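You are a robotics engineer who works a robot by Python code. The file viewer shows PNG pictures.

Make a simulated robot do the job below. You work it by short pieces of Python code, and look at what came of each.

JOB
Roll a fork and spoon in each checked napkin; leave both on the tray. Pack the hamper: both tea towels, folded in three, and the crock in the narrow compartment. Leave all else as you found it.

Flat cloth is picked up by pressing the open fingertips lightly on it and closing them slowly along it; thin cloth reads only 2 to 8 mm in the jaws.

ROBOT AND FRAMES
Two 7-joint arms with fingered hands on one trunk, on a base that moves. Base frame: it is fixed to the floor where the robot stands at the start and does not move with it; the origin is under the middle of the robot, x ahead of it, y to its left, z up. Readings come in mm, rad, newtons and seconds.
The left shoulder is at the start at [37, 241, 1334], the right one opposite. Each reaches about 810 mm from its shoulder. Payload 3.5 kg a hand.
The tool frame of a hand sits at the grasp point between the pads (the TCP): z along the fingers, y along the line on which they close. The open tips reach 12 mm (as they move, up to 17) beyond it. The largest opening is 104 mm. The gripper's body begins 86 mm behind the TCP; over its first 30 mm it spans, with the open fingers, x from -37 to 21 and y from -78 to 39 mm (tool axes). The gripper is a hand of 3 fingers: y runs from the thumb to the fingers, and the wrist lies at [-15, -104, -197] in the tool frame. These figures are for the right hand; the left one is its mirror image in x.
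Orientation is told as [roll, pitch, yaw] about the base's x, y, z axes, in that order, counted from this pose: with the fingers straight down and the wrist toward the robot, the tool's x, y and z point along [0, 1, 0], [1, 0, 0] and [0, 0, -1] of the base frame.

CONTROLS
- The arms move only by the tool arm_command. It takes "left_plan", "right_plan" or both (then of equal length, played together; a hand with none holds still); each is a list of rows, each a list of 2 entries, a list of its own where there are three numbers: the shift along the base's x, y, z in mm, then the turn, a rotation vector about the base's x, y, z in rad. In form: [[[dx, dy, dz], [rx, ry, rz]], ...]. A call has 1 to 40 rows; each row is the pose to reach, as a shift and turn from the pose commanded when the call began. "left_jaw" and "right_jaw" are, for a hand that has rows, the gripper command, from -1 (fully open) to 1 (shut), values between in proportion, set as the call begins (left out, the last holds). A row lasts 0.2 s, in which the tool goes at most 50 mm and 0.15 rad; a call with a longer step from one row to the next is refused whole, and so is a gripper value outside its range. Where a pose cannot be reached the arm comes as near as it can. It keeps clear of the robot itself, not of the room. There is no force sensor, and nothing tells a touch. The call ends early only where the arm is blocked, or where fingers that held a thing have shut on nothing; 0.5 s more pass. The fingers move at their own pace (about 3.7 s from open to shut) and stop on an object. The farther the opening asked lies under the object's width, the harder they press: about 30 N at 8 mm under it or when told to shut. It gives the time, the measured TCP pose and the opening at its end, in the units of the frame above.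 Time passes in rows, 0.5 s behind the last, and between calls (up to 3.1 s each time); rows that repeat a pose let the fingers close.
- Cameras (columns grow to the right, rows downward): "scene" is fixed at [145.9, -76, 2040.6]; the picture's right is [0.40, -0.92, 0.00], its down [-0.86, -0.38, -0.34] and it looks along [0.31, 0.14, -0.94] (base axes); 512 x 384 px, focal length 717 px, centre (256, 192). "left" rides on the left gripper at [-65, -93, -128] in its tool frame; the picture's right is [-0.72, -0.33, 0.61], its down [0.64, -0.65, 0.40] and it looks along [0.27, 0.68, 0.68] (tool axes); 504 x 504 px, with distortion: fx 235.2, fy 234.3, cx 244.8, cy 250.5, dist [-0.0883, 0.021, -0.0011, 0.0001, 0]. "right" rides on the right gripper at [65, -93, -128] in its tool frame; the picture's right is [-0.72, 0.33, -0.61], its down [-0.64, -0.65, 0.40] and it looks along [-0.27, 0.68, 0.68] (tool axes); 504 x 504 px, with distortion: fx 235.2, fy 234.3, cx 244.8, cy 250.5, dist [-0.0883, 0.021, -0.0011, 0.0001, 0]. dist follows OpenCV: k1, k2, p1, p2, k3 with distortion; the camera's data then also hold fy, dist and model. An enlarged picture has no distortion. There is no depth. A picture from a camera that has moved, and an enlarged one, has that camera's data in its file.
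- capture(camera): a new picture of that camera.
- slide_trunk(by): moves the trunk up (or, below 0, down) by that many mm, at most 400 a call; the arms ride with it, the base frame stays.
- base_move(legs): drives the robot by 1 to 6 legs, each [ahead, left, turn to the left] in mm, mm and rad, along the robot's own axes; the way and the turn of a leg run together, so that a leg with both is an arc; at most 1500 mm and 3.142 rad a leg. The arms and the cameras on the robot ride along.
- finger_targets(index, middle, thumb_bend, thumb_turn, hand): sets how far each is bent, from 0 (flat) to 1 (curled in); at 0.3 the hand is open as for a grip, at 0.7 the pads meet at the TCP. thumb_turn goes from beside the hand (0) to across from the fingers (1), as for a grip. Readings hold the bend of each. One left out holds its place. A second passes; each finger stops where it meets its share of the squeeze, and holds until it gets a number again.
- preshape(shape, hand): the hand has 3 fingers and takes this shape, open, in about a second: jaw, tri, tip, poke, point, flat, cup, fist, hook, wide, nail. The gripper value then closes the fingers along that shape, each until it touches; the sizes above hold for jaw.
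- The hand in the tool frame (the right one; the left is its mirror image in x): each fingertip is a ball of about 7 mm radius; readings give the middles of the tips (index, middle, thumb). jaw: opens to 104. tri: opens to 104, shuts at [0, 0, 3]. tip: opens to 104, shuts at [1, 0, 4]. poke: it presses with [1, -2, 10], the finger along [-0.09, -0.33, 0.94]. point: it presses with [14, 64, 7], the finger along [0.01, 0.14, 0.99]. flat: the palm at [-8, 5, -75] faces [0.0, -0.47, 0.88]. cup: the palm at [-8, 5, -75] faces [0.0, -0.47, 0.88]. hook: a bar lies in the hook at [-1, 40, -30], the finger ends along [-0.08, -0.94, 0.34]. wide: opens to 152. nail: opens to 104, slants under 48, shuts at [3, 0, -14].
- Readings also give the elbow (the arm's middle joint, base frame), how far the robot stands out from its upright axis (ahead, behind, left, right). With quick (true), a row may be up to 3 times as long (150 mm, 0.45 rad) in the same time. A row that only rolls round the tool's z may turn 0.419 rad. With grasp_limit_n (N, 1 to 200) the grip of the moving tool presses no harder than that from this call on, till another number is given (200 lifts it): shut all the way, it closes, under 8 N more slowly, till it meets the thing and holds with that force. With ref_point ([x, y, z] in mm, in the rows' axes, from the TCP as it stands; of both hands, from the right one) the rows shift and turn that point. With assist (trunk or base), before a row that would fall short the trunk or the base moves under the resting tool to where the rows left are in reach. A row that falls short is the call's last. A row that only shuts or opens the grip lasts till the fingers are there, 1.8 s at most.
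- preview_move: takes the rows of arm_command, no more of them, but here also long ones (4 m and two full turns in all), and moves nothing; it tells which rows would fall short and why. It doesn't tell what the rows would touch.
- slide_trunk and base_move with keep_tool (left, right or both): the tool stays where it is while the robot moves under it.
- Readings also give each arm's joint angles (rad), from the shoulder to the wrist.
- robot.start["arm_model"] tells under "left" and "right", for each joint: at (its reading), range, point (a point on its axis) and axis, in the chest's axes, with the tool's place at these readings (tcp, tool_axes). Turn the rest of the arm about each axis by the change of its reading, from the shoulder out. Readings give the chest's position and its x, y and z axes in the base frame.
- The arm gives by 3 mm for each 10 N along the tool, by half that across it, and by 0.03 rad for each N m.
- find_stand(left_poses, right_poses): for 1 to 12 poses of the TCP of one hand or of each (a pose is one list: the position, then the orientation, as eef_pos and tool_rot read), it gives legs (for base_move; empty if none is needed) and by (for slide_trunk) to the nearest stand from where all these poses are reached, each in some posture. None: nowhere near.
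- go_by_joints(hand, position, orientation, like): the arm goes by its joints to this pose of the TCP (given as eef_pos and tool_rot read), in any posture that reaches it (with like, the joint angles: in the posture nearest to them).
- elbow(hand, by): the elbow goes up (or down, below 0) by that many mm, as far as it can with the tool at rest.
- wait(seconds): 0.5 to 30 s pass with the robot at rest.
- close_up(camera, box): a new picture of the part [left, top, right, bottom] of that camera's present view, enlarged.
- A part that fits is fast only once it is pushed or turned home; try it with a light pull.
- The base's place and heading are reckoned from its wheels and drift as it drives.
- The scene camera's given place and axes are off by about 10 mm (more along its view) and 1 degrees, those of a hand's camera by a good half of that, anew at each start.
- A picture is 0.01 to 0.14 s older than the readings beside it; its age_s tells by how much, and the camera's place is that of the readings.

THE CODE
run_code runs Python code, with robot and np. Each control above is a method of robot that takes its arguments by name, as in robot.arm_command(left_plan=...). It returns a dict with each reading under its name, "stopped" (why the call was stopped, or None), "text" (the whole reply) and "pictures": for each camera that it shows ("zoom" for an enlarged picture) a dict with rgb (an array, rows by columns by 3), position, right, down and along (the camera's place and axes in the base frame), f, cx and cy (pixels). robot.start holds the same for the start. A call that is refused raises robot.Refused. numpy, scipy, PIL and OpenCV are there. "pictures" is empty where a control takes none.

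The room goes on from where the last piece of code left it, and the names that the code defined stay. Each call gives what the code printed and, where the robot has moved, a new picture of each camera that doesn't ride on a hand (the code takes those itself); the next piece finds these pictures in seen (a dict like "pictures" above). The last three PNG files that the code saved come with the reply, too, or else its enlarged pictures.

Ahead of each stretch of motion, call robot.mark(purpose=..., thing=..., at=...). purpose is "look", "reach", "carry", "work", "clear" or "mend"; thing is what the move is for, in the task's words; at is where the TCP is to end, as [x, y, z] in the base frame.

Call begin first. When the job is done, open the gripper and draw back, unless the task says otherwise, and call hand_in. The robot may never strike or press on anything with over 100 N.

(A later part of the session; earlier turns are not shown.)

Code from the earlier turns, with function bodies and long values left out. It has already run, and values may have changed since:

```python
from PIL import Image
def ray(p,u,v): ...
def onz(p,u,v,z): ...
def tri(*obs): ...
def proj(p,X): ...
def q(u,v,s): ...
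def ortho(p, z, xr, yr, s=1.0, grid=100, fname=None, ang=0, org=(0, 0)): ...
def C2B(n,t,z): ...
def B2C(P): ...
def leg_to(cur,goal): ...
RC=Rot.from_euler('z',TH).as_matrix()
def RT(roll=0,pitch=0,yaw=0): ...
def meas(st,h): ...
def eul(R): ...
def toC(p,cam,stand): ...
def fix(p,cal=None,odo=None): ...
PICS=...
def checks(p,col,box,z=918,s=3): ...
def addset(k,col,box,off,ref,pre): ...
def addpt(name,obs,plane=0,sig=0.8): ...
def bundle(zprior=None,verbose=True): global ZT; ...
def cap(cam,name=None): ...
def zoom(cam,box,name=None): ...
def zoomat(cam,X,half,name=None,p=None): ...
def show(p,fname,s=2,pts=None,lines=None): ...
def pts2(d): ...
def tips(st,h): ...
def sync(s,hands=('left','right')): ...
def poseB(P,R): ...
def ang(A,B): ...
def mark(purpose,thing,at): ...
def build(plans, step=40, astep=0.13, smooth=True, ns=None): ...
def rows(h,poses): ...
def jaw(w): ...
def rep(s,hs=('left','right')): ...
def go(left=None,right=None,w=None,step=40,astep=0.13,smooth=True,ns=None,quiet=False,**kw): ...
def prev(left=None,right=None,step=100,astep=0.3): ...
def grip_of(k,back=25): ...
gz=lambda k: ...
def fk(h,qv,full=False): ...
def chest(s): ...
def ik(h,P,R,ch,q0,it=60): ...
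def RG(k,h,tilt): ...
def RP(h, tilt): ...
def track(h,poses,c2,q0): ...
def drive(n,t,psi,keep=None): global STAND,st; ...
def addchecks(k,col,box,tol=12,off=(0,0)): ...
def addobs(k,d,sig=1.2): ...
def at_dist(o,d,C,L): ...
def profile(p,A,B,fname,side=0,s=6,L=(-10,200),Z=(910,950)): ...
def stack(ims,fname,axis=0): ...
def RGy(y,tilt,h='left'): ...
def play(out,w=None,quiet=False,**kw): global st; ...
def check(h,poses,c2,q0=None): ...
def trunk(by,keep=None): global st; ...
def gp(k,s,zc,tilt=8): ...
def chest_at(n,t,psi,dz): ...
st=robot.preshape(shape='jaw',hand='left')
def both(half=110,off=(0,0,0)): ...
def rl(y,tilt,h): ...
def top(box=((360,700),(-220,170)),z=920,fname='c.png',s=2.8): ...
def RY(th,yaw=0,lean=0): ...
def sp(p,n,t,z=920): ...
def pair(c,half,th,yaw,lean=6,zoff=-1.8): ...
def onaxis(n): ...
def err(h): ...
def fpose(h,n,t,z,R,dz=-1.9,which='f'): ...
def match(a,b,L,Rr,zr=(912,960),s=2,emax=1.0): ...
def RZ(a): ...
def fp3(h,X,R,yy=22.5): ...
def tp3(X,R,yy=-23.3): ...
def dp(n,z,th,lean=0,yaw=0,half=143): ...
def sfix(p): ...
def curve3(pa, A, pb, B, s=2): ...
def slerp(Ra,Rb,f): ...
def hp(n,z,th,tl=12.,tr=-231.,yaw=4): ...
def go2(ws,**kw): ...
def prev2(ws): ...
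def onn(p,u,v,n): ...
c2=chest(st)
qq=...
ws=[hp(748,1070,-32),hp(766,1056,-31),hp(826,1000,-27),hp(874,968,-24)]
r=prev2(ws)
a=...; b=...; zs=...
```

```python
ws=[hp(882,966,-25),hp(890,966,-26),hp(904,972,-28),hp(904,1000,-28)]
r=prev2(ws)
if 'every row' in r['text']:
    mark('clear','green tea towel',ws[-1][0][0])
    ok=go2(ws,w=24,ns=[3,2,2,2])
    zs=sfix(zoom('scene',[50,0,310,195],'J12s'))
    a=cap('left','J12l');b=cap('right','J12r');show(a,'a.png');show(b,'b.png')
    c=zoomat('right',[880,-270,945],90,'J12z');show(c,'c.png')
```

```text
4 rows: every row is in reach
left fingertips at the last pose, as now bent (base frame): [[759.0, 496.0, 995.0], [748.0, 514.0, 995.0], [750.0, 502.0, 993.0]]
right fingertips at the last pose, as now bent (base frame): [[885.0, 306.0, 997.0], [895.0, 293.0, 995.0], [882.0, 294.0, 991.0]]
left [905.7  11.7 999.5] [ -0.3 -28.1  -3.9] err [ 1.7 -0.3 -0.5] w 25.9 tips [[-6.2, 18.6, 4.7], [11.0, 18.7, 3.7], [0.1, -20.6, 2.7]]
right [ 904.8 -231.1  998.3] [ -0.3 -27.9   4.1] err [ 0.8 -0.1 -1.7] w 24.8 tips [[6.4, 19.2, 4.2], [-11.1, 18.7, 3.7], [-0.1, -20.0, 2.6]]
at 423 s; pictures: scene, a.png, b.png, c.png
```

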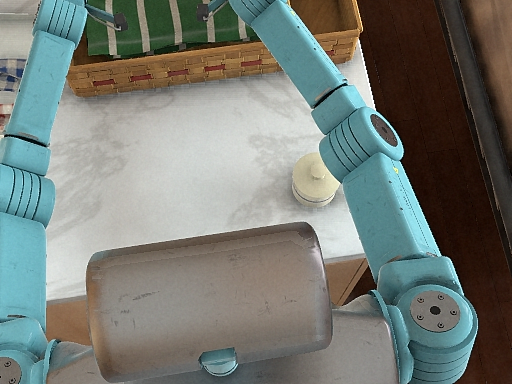

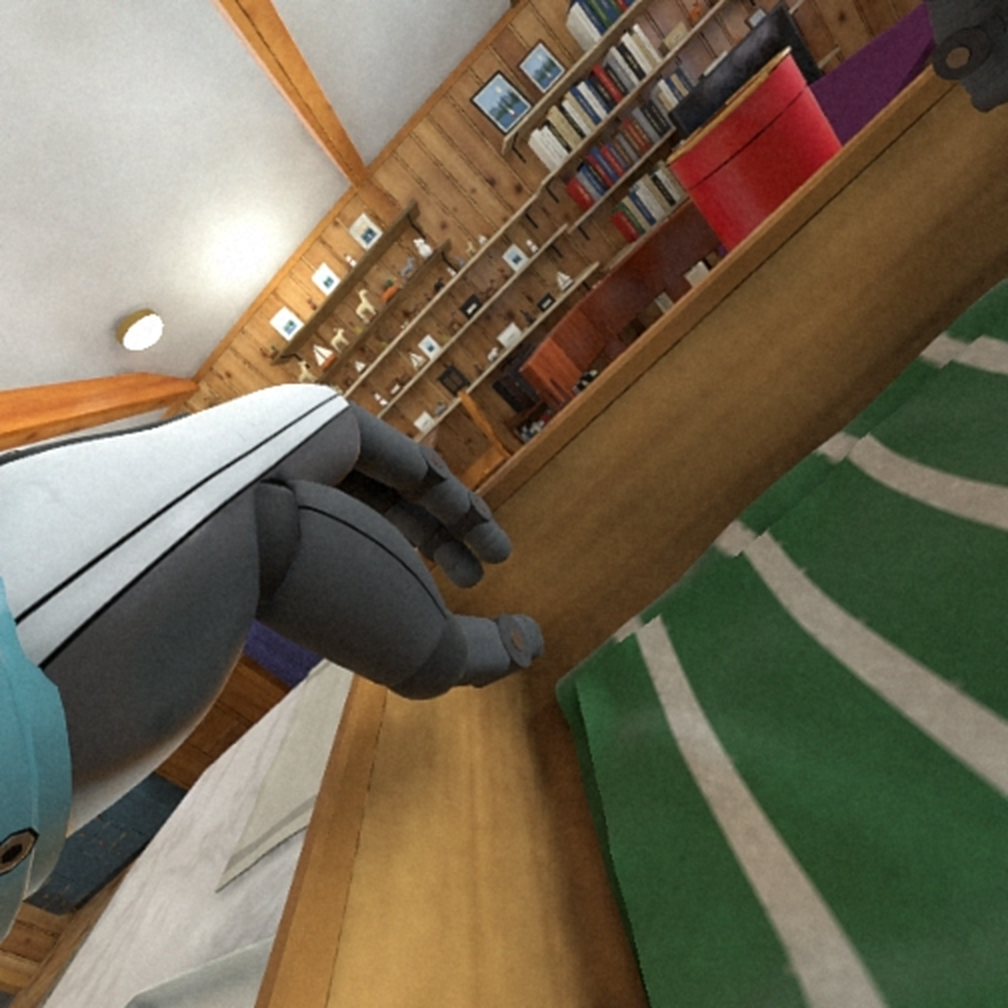

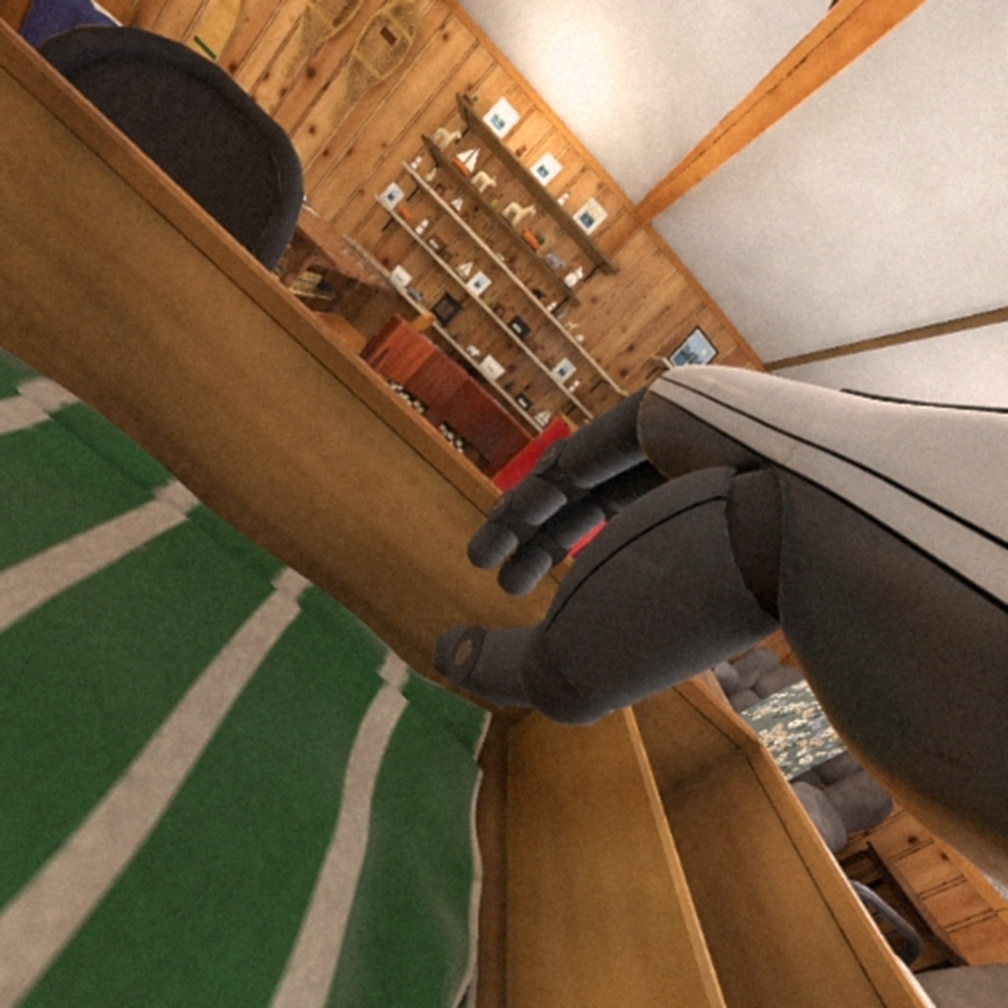

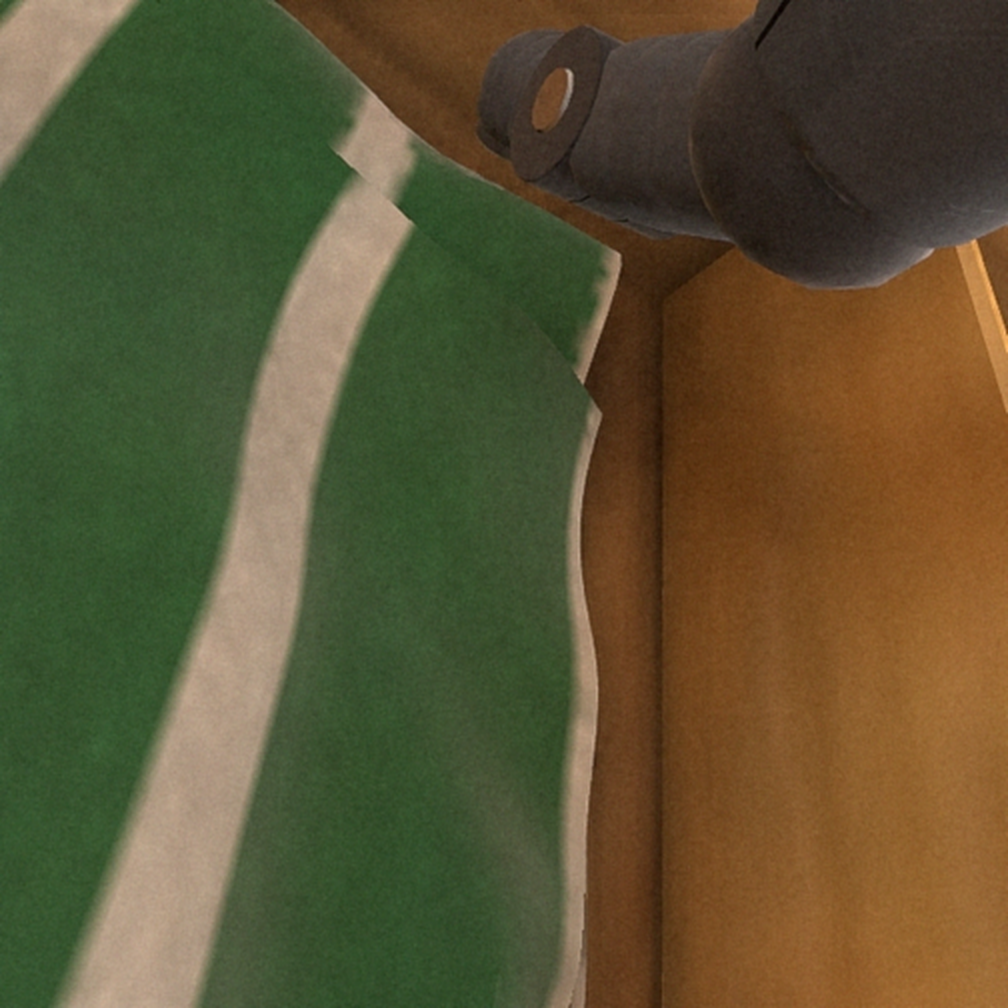

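```python
# top-edge ends of stripes 2,3,4 (left picture) and 2,3,4 (right picture)
for l,r_ in [((757,543),(12,404)),((858,448),(172,508)),((965,353),(288,597))]:
    print('top edge',tri((a,*q(*l,2)),(b,*q(*r_,2))))
for l,r_ in [((726,532),(30,382)),((826,441),(172,486)),((932,344),(290,574))]:
    print('far fold',tri((a,*q(*l,2)),(b,*q(*r_,2))))
a11=fix(PICS['J11l']);b11=fix(PICS['J11r'])
ia=ortho(a,940,(720,1040),(-440,100),1.8,grid=50);ib=ortho(b,940,(720,1040),(-440,100),1.8,grid=50)
I=Image.new('RGB',(ia.width,ia.height*2));I.paste(ia,(0,0));I.paste(ib,(0,ia.height));I.save('a.png')
```

```text
top edge (array([910.591, -71.359, 936.255]), [2.3, 2.3])
top edge (array([ 925.773, -128.68 ,  930.394]), [0.2, 0.2])
top edge (array([ 929.675, -185.164,  929.099]), [0.1, 0.1])
far fold (array([920.201, -66.313, 941.165]), [3.2, 3.2])
far fold (array([ 930.852, -122.523,  936.891]), [2.2, 2.2])
far fold (array([ 933.617, -179.352,  937.738]), [1.7, 1.7])
at 423 s; pictures: a.png
```

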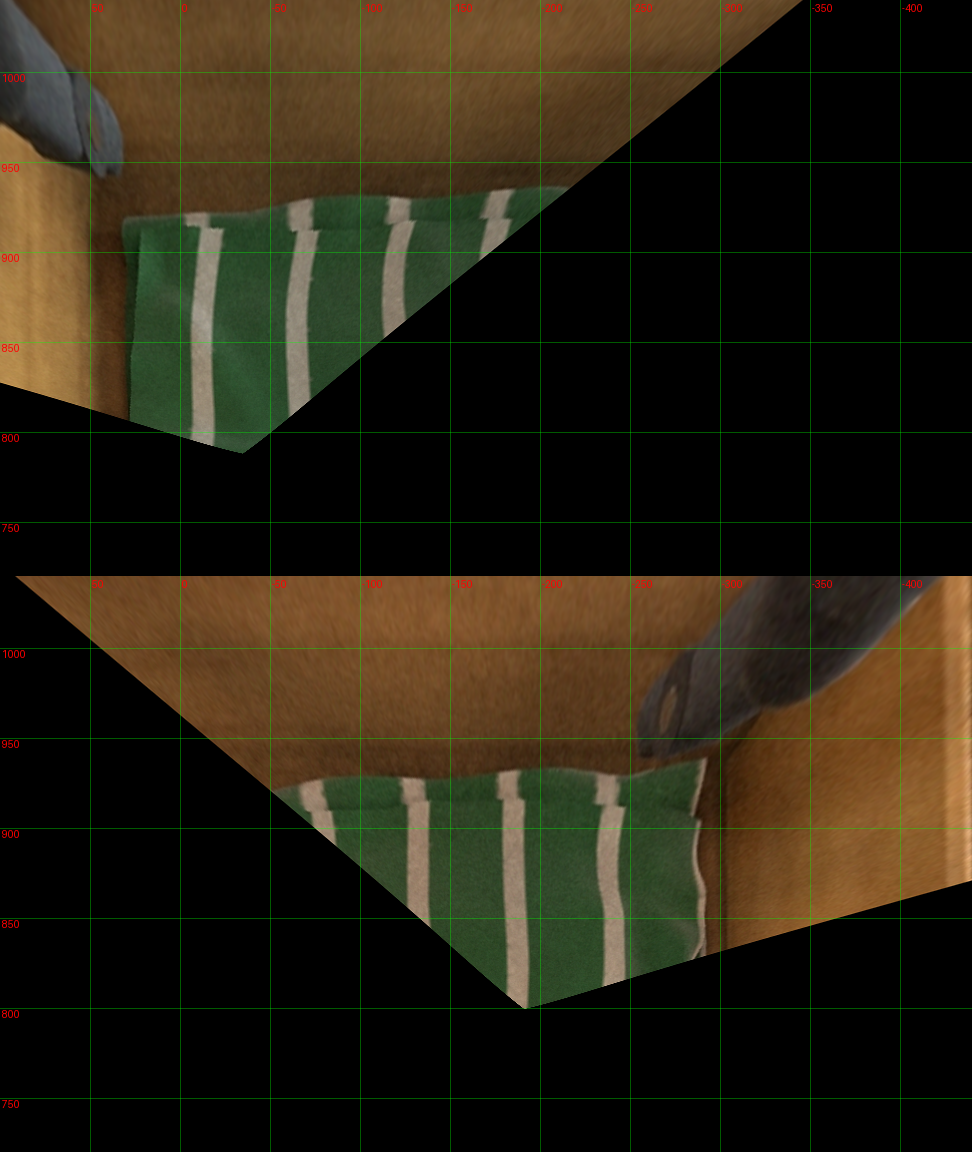

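```python
for k in ['Y0','G1l','G4r','G4l','G5r','G5l','G6l','G7l','G8l','G2l','G2r','G15r','J0zr','G13l','G14r']:
    p=fix(PICS[k]);print(k,p['cam'],p['stand'],p['position'].round(0),p['rgb'].shape,round(p['f']),proj(p,[760,560,950]).round(0))
show(fix(PICS['Y0']),'a.png');show(fix(PICS['G1l']),'b.png');show(fix(PICS['G4r']),'c.png')
```

```text
Y0 left 4 [ 609.  326. 1165.] (504, 504, 3) 693 [[245. 243.]]
G1l left 4 [ 454.  614. 1219.] (504, 504, 3) 235 [[284. 146.]]
G4r right 5 [ 518.  537. 1040.] (504, 504, 3) 235 [[265. 170.]]
G4l left 5 [ 514.  672. 1050.] (504, 504, 3) 235 [[280. 105.]]
G5r right 5 [ 518.  536. 1040.] (504, 504, 3) 235 [[265. 168.]]
G5l left 5 [ 515.  666. 1050.] (504, 504, 3) 235 [[298.  92.]]
G6l left 5 [ 390.  804. 1275.] (504, 504, 3) 235 [[281. 280.]]
G7l left 5 [ 377.  814. 1333.] (504, 504, 3) 235 [[259. 313.]]
G8l left 5 [ 528.  856. 1259.] (504, 504, 3) 235 [[180. 295.]]
G2l left 5 [ 455.  618. 1219.] (504, 504, 3) 235 [[287. 144.]]
G2r right 5 [ 383.  448. 1172.] (504, 504, 3) 235 [[276. 205.]]
G15r right 5 [ 470.  307. 1295.] (504, 504, 3) 235 [[315. 311.]]
J0zr right 6 [ 420. -230. 1351.] (504, 504, 3) 781 [[316. 340.]]
G13l left 5 [ 392.  783. 1482.] (504, 504, 3) 235 [[304. 443.]]
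G14r right 5 [ 443.  410. 1347.] (504, 504, 3) 235 [[311. 401.]]
at 423 s; pictures: a.png, b.png, c.png
```

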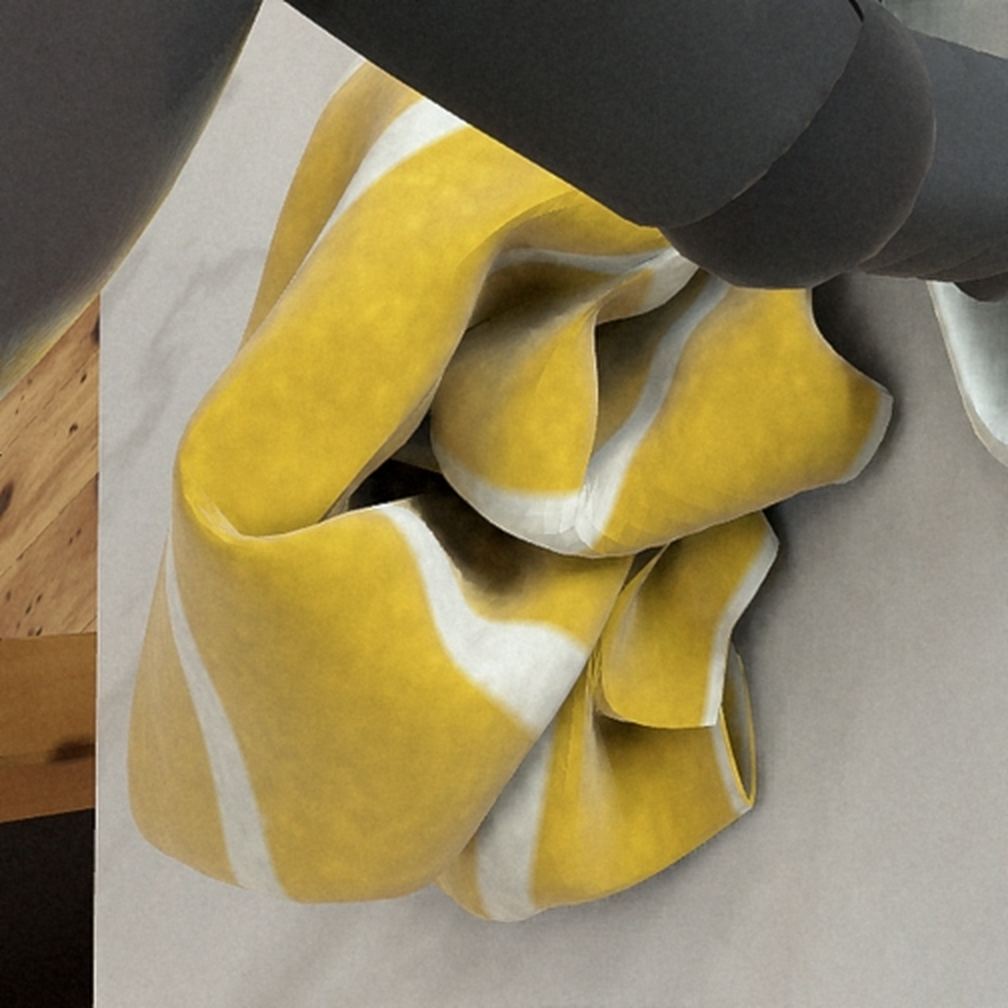

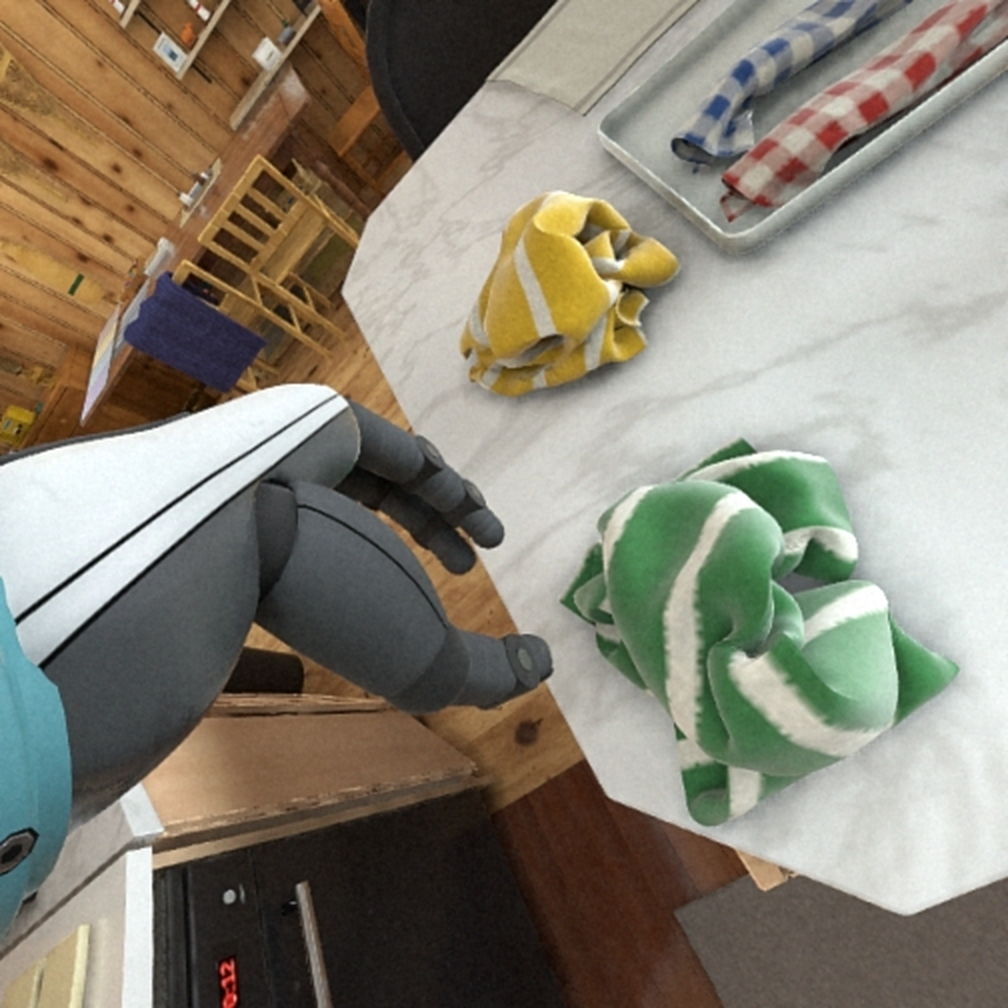

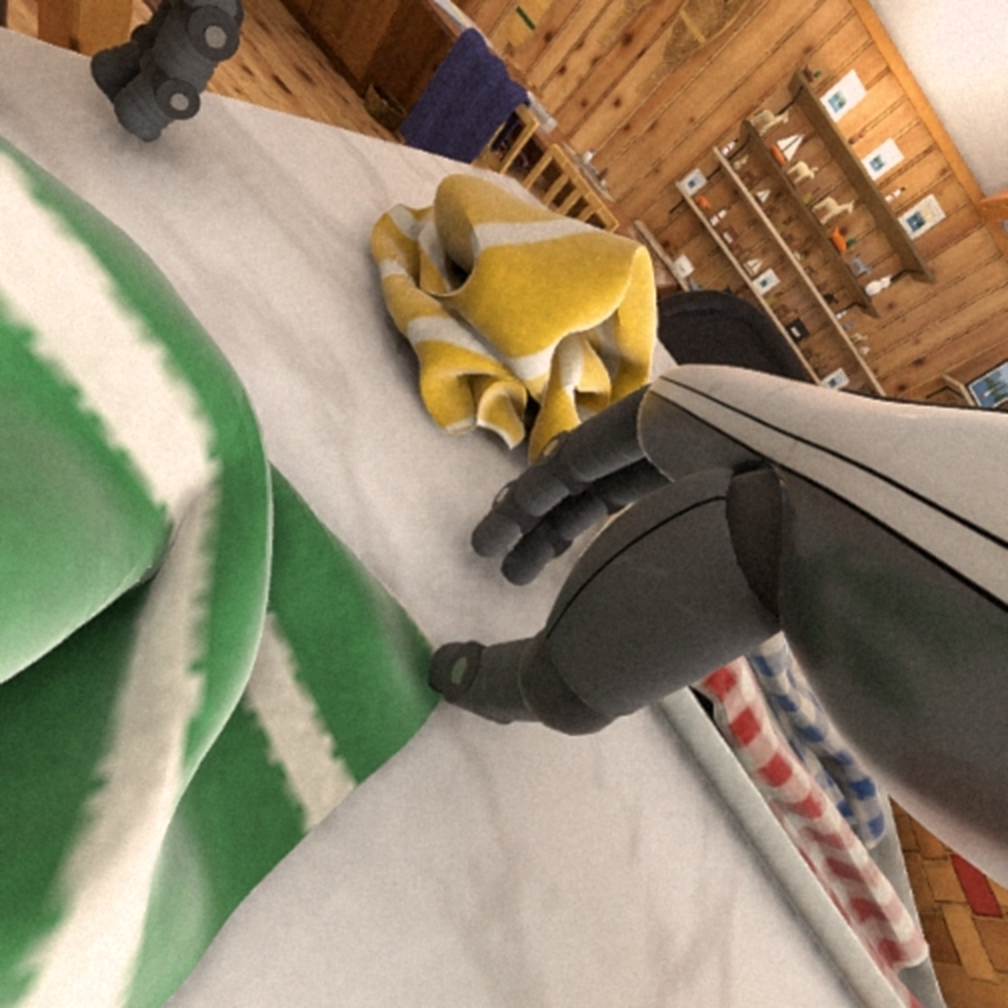

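```python
mark('clear','green tea towel',[620,0,1060])
trunk(75)
ws=[((np.array([800,8,1085.]),RY(-20)),(np.array([800,-240,1085.]),RY(-20))),((np.array([600,-5,1050.]),RZ(-10)@RY(-5)),(np.array([610,-250,1050.]),RZ(20)@RY(-5)))]
r=prev2(ws)
if 'every row' in r['text']:
    ok=go2(ws,step=45,w=30)
    top(((650,1000),(-480,200)),930,'c.png',1.4)
    mark('reach','yellow tea towel',[610,405,1050])
    drive(108,520,0)
    a=cap('left','K0l');b=cap('right','K0r')
    za=zoomat('left',[740,550,950],65,'K0zl');zb=zoomat('right',[740,550,950],65,'K0zr');show(za,'a.png');show(zb,'b.png')
```

```text
[ 141.217 -136.54  1290.1  ] 4.042706060404934 None
left [ 906.    11.4 1072.3] [ -0.2 -28.1  -3.9] err [0. 0. 0.] w 25.9 tips [[-6.2, 18.6, 4.7], [11.0, 18.7, 3.7], [0.1, -20.6, 2.7]]
right [ 904.8 -231.1 1071.7] [ -0.2 -28.1   4.2] err [0. 0. 0.] w 24.8 tips [[6.4, 19.2, 4.2], [-11.1, 18.7, 3.7], [-0.1, -20.0, 2.6]]
5 rows: every row is in reach
left fingertips at the last pose, as now bent (base frame): [[525.0, 325.0, 1049.0], [518.0, 341.0, 1049.0], [487.0, 315.0, 1047.0]]
right fingertips at the last pose, as now bent (base frame): [[655.0, 142.0, 1050.0], [668.0, 131.0, 1050.0], [636.0, 107.0, 1047.0]]
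left [ 599.5   -4.2 1051.9] [  0.1  -5.  -10. ] err [-0.5  0.8  1.9] w 30.8 tips [[-5.9, 22.7, 3.8], [11.1, 22.0, 3.9], [-0.1, -23.1, 3.2]]
right [ 609.5 -249.9 1052. ] [ 0.1 -5.1 20.1] err [-0.5  0.1  2. ] w 30.2 tips [[5.4, 23.1, 4.4], [-11.6, 21.8, 4.1], [0.3, -23.0, 2.7]]
base [110.1 532.4   0. ] 0.3 None
left [ 594.6  662.  1051.5] [  0.   -4.9 -10.2] err [0. 0. 0.] w 30.8 tips [[-5.9, 22.7, 3.8], [11.1, 22.0, 3.9], [-0.1, -23.1, 3.2]]
right [ 604.   416.  1052.3] [ 0.1 -5.  19.9] err [0. 0. 0.] w 30.2 tips [[5.4, 23.1, 4.4], [-11.6, 21.8, 4.1], [0.3, -23.0, 2.7]]
at 430 s; pictures: scene, c.png, a.png, b.png
```

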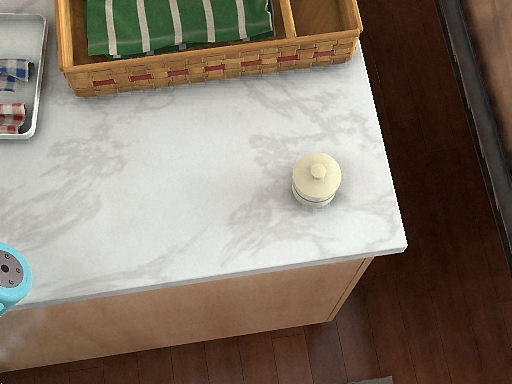

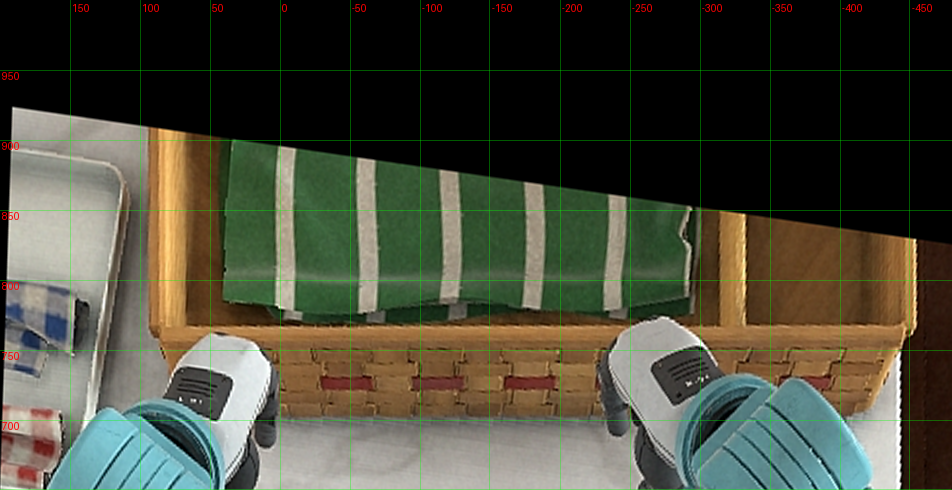

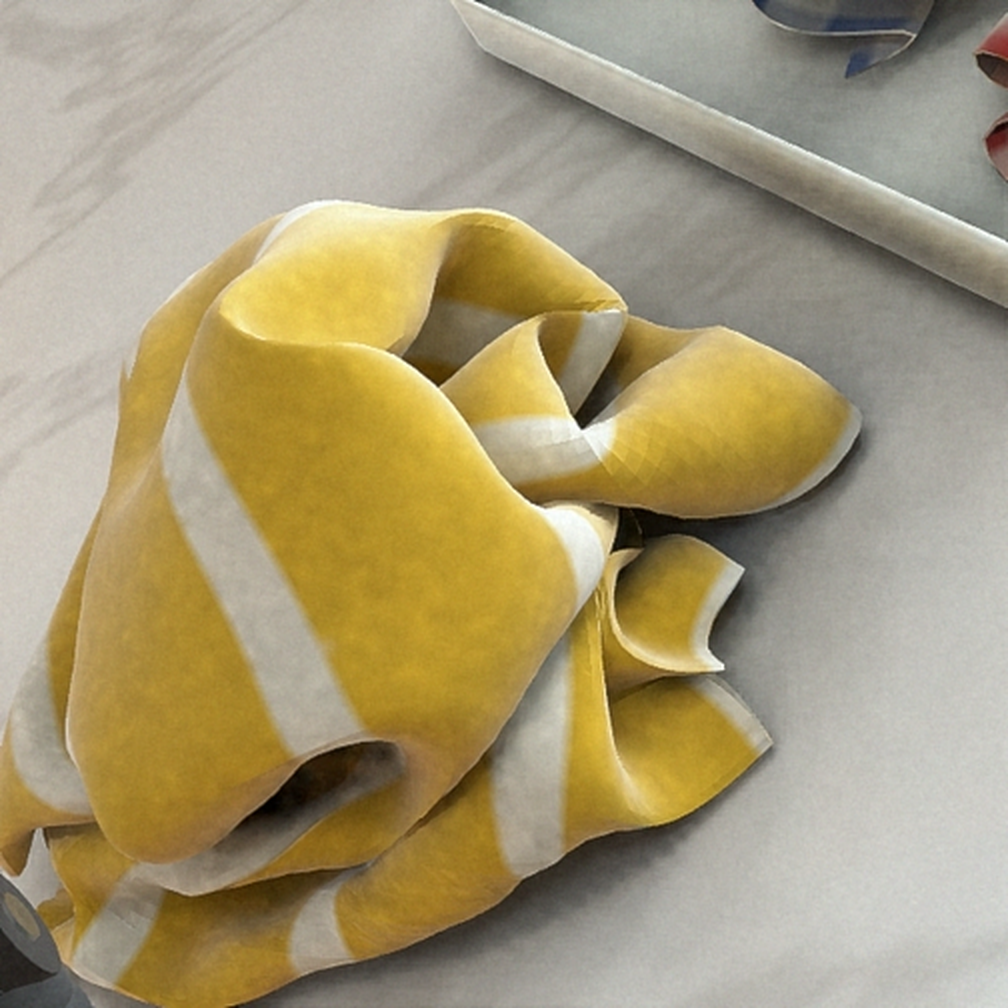

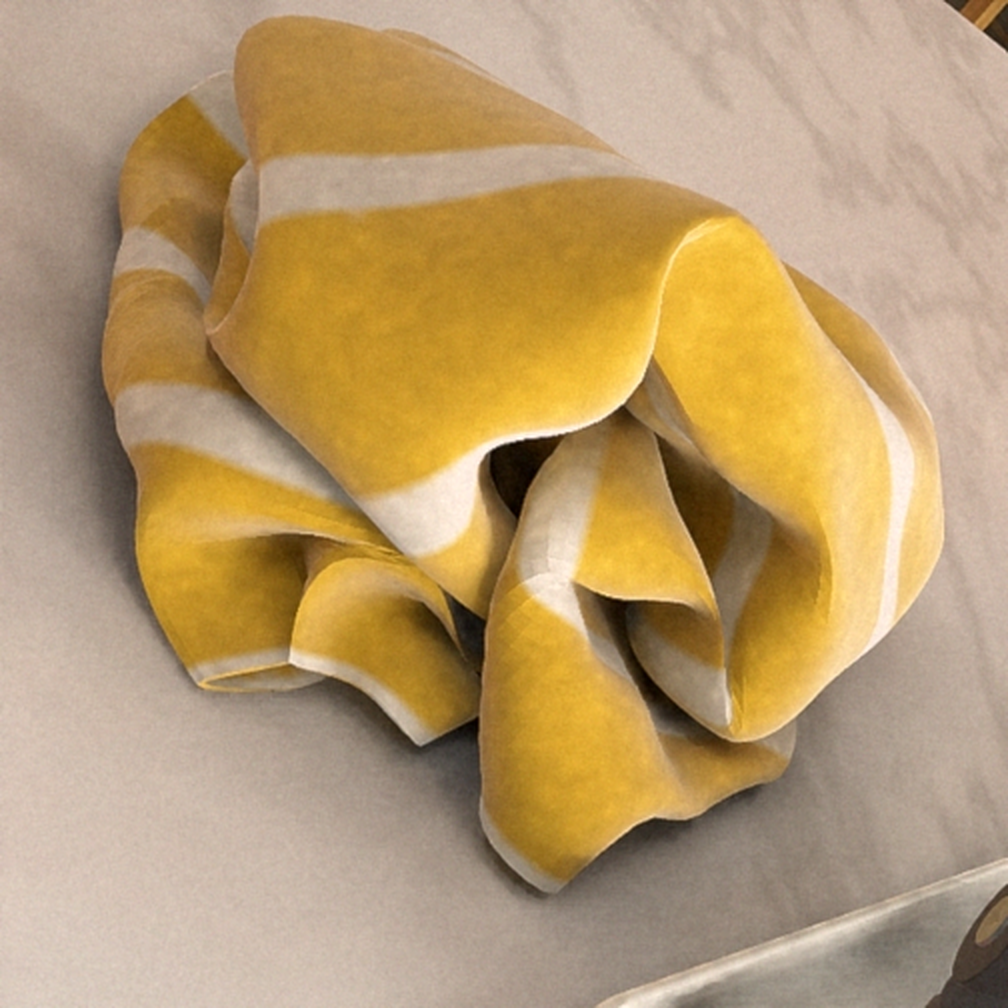

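```python
X,e=tri((za,*q(722,667,2)),(zb,*q(292,660,2)));print(X,e)
X2,e=tri((za,*q(742,570,2)),(zb,*q(420,742,2)));print(X2,e)
X3,e=tri((za,*q(772,742,2)),(zb,*q(198,682,2)));print(X3,e)
z1=zoomat('left',X+[0,10,-5],26,'K0z1');z2=zoomat('right',X+[0,10,-5],30,'K0z2');show(z1,'a.png');show(z2,'b.png')
z3=zoomat('left',[730,660,925],40,'K0z3');show(z3,'c.png')
```

```text
[695.157 546.772 926.092] [0.1, 0.1]
[714.477 526.996 918.751] [0.4, 0.4]
[682.559 551.638 917.41 ] [0.2, 0.2]
at 430 s; pictures: a.png, b.png, c.png
```

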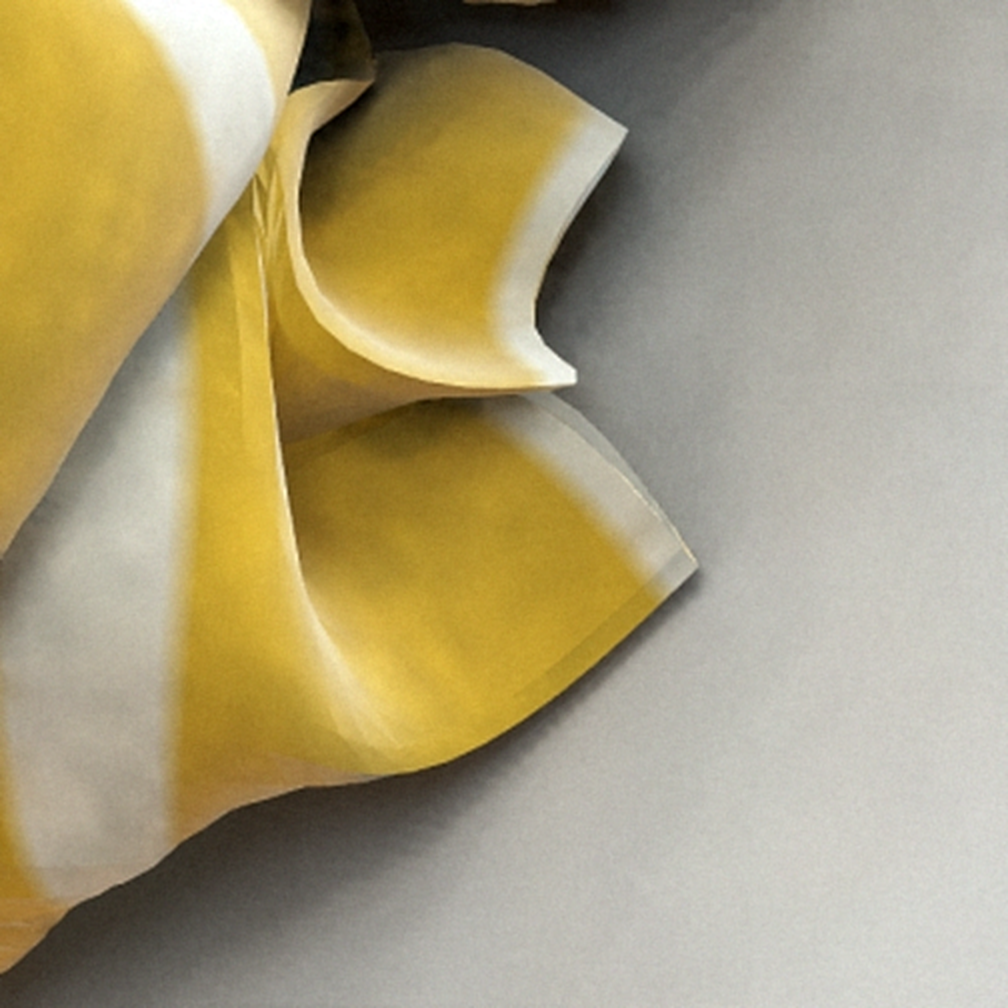

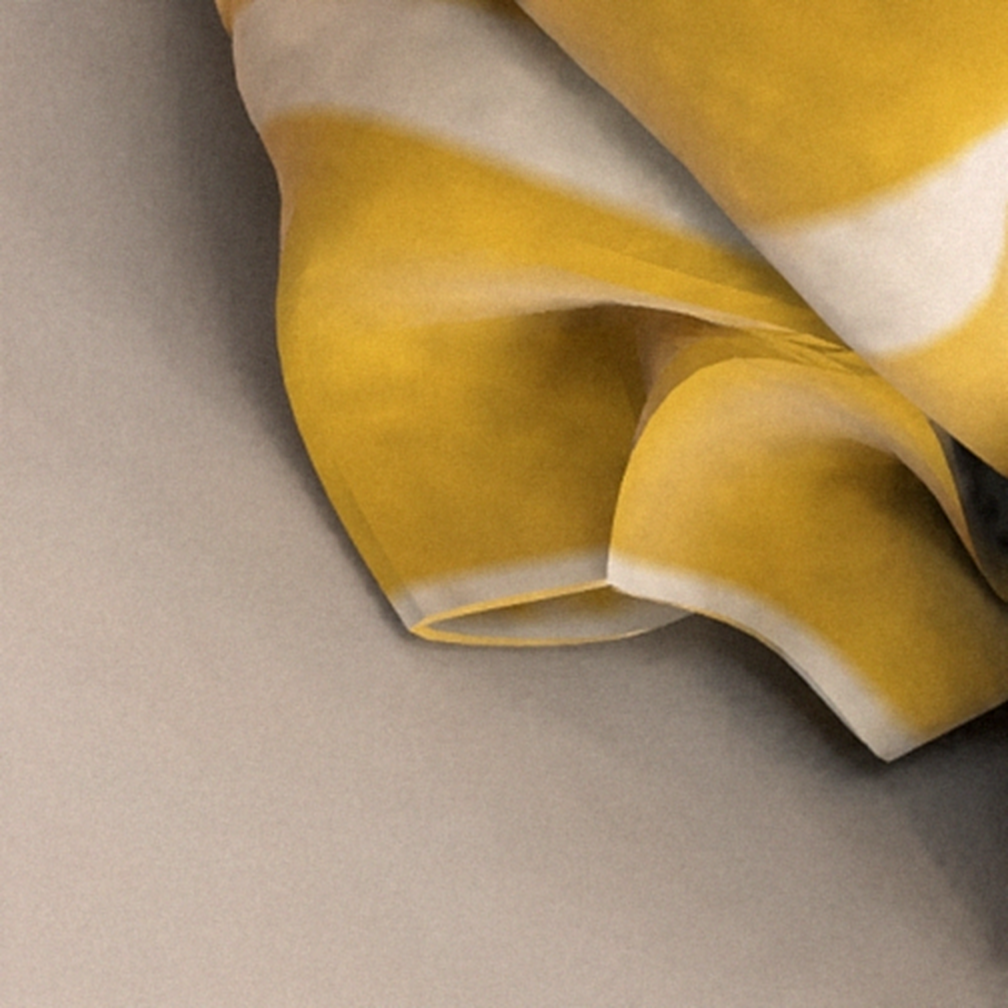

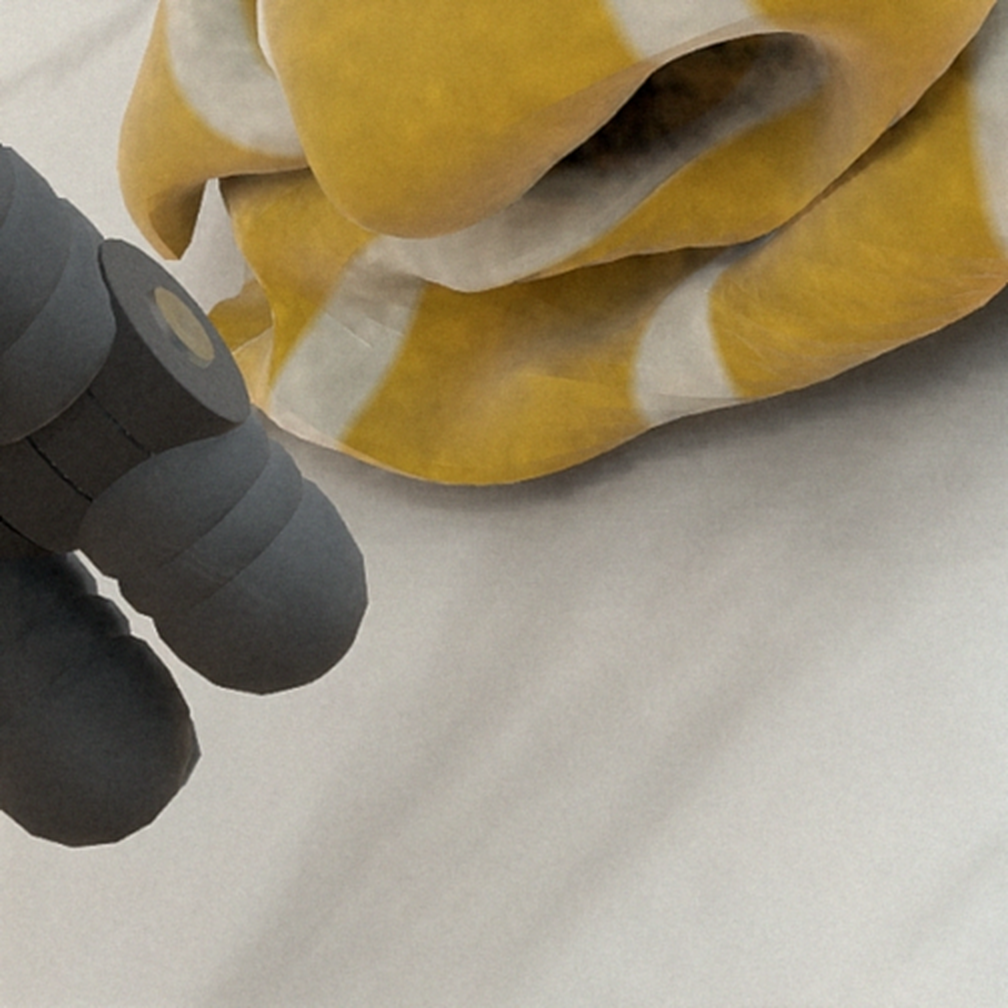

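```python
X4,e=tri((za,*q(860,412,2)),(zb,*q(555,890,2)));print(X4,e)
X5,e=tri((za,*q(222,305,2)),(zb,*q(700,225,2)));print('top',X5,e)
z1=zoomat('left',X4+[10,10,0],24,'K0z4');z2=zoomat('right',X4+[10,10,0],32,'K0z5');show(z1,'a.png');show(z2,'b.png')
show(a,'c.png')
```

```text
[720.395 490.278 918.199] [0.6, 0.6]
top [ 746.218  560.5   1018.878] [2.9, 2.9]
at 430 s; pictures: a.png, b.png, c.png
```

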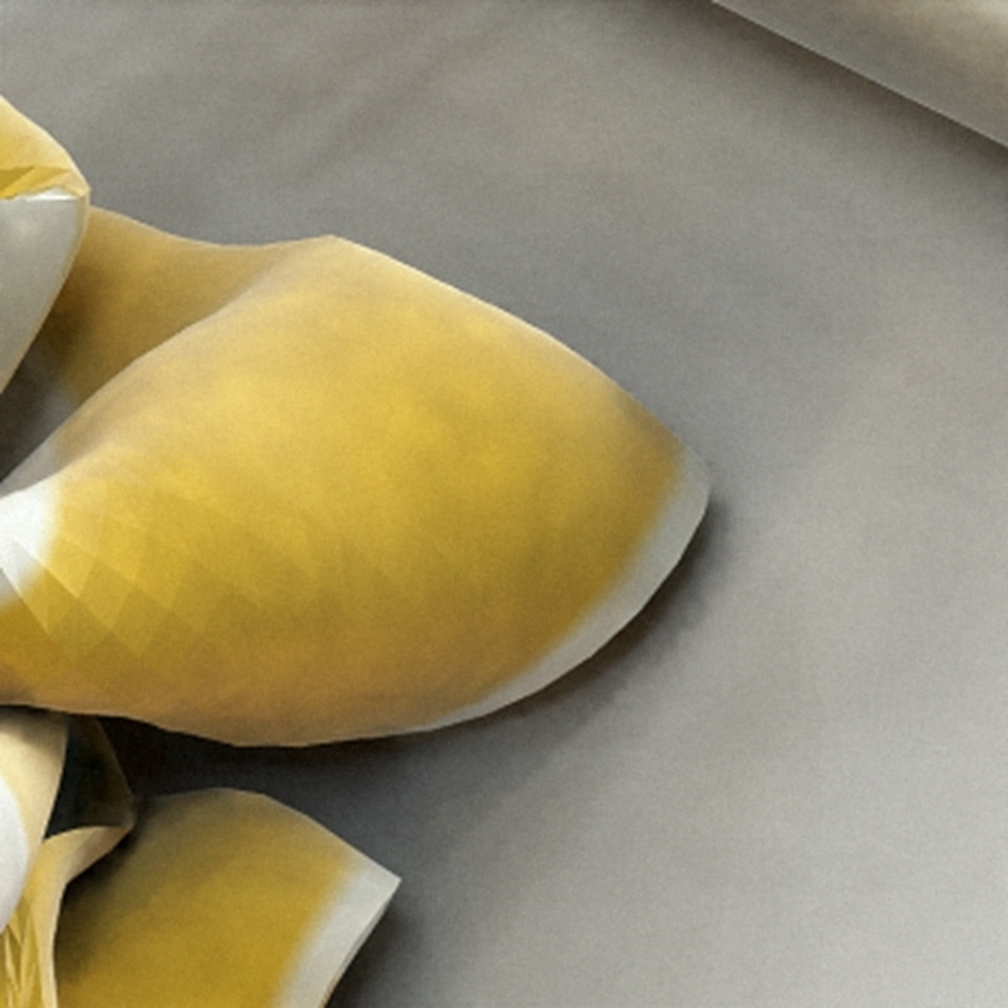

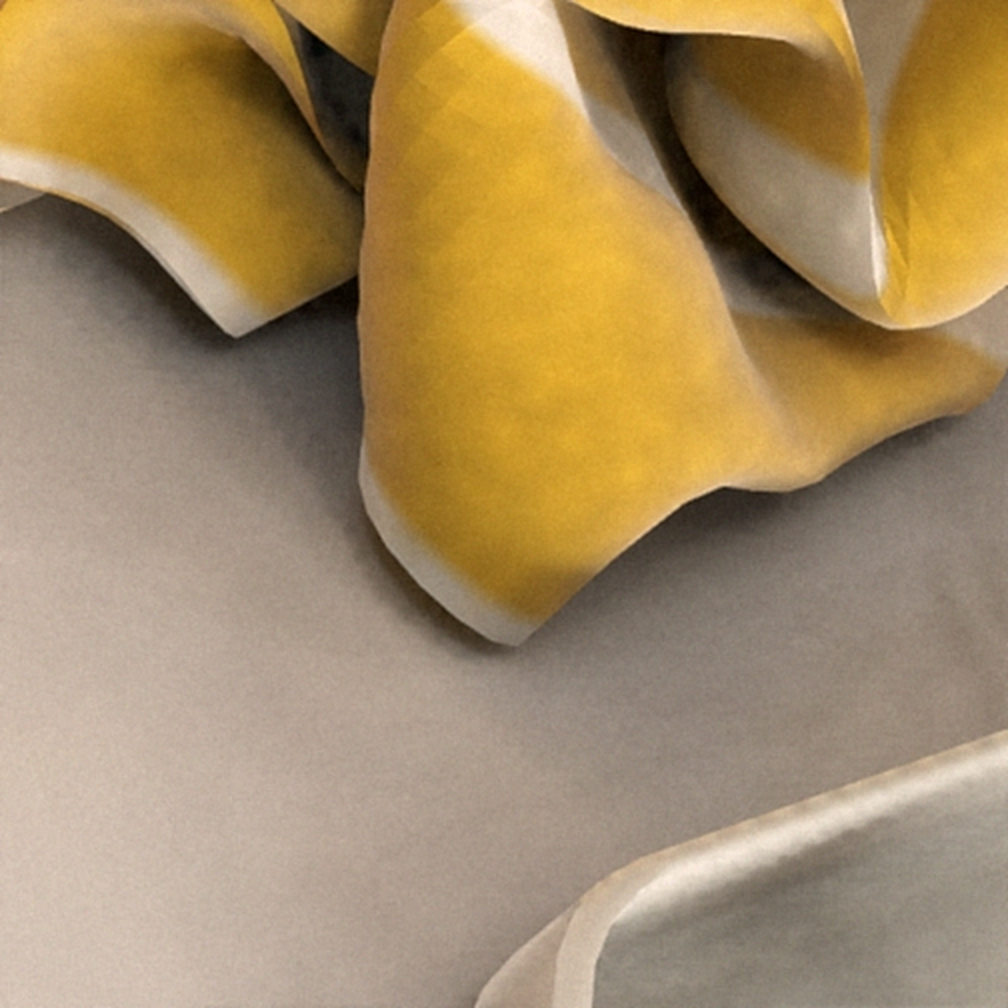

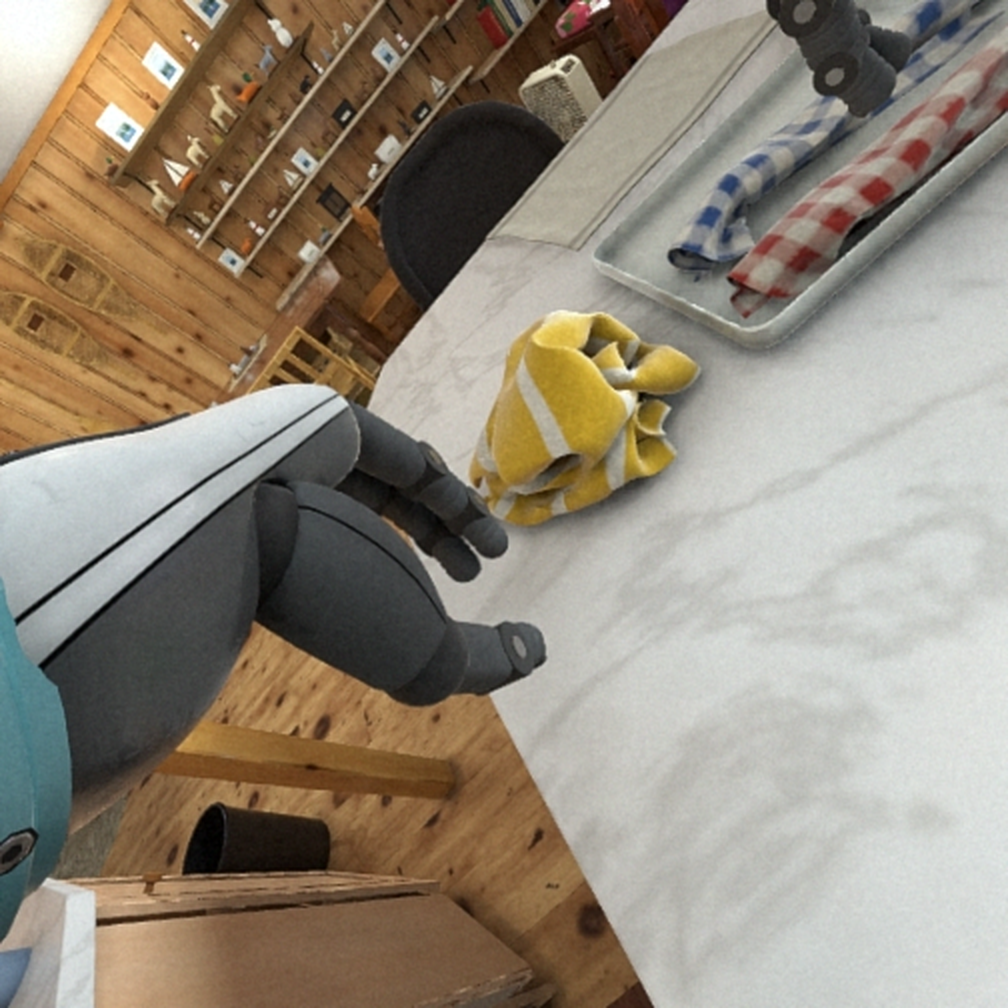

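```python
k1=fix(PICS['K0z1']);k2=fix(PICS['K0z2'])
print('standing fold');curve3(k1,[(575,380),(450,378),(370,352),(320,310),(293,230),(297,140),(340,95)],k2,[(610,580),(620,490),(660,400),(730,360),(820,370),(900,410),(950,490),(975,560)])
print('near fold');curve3(k1,[(697,568),(600,660),(500,738),(400,773),(280,795),(170,850),(60,905)],k2,[(415,630),(350,530),(290,400),(278,300),(280,190),(255,120),(232,40)])
print('ridge');curve3(k1,[(390,760),(320,640),(285,500),(268,330),(258,230)],k2,[(300,320),(400,320),(500,310),(600,303),(700,320),(790,340),(850,360)])
print('white edge of near flap');curve3(k1,[(680,540),(640,490),(590,435),(540,398)],k2,[(415,630),(470,605),(540,590),(610,582)])
print('overhang');curve3(k1,[(275,110),(200,255),(100,400),(10,545)],k2,[(520,0),(640,120),(760,240),(880,360),(1000,470)])
```

```text
standing fold
(575, 380) [([695.0, 547.0, 926.0], np.float64(0.3), [610.0, 580.0])]
(450, 378) [([698.0, 553.0, 932.0], np.float64(0.0), [627.0, 474.0])]
(370, 352) [([701.0, 555.0, 937.0], np.float64(0.1), [657.0, 406.0])]
(320, 310) [([704.0, 555.0, 940.0], np.float64(0.0), [706.0, 374.0])]
(293, 230) [([707.0, 552.0, 944.0], np.float64(0.0), [780.0, 366.0]), ([741.0, 543.0, 913.0], np.float64(1.9), [975.0, 560.0])]
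(297, 140) [([710.0, 547.0, 947.0], np.float64(0.0), [859.0, 389.0]), ([717.0, 545.0, 941.0], np.float64(0.8), [909.0, 424.0]), ([731.0, 541.0, 927.0], np.float64(0.0), [965.0, 531.0])]
(340, 95) [([705.0, 545.0, 952.0], np.float64(0.0), [853.0, 387.0]), ([713.0, 542.0, 945.0], np.float64(0.8), [916.0, 435.0]), ([717.0, 541.0, 941.0], np.float64(0.7), [934.0, 465.0]), ([725.0, 538.0, 932.0], np.float64(0.0), [967.0, 538.0])]
near fold
(697, 568) [([683.0, 552.0, 916.0], np.float64(0.4), [415.0, 630.0]), ([678.0, 553.0, 923.0], np.float64(0.5), [381.0, 578.0]), ([674.0, 555.0, 928.0], np.float64(0.6), [357.0, 540.0])]
(600, 660) [([694.0, 558.0, 903.0], np.float64(0.0), [415.0, 630.0]), ([687.0, 560.0, 913.0], np.float64(0.2), [372.0, 564.0])]
(500, 738) [([689.0, 568.0, 911.0], np.float64(0.0), [331.0, 490.0])]
(400, 773) [([686.0, 576.0, 921.0], np.float64(0.0), [284.0, 352.0])]
(280, 795) [([688.0, 583.0, 927.0], np.float64(0.0), [279.0, 236.0])]
(170, 850) [([692.0, 590.0, 926.0], np.float64(0.0), [267.0, 154.0])]
(60, 905) [([693.0, 599.0, 930.0], np.float64(0.0), [232.0, 40.0])]
ridge
(390, 760) [([685.0, 576.0, 924.0], np.float64(0.7), [300.0, 320.0])]
(320, 640) [([694.0, 572.0, 928.0], np.float64(0.0), [424.0, 318.0])]
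(285, 500) [([698.0, 567.0, 935.0], np.float64(0.0), [545.0, 307.0])]
(268, 330) [([704.0, 559.0, 943.0], np.float64(0.0), [693.0, 319.0])]
(258, 230) [([709.0, 554.0, 945.0], np.float64(0.0), [787.0, 339.0])]
white edge of near flap
(680, 540) [([684.0, 551.0, 918.0], np.float64(0.0), [432.0, 622.0])]
(640, 490) [([687.0, 550.0, 921.0], np.float64(0.0), [484.0, 602.0])]
(590, 435) [([693.0, 549.0, 923.0], np.float64(0.0), [557.0, 588.0])]
(540, 398) [([698.0, 548.0, 922.0], np.float64(0.3), [610.0, 582.0])]
overhang
(275, 110) [([707.0, 548.0, 953.0], np.float64(0.0), [859.0, 339.0])]
(200, 255) [([696.0, 561.0, 961.0], np.float64(0.0), [694.0, 174.0])]
(100, 400) [([697.0, 572.0, 957.0], np.float64(0.0), [603.0, 83.0])]
(10, 545) [([698.0, 583.0, 953.0], np.float64(0.3), [520.0, 0.0])]
at 430 s; pictures: none, as the robot has not moved
```

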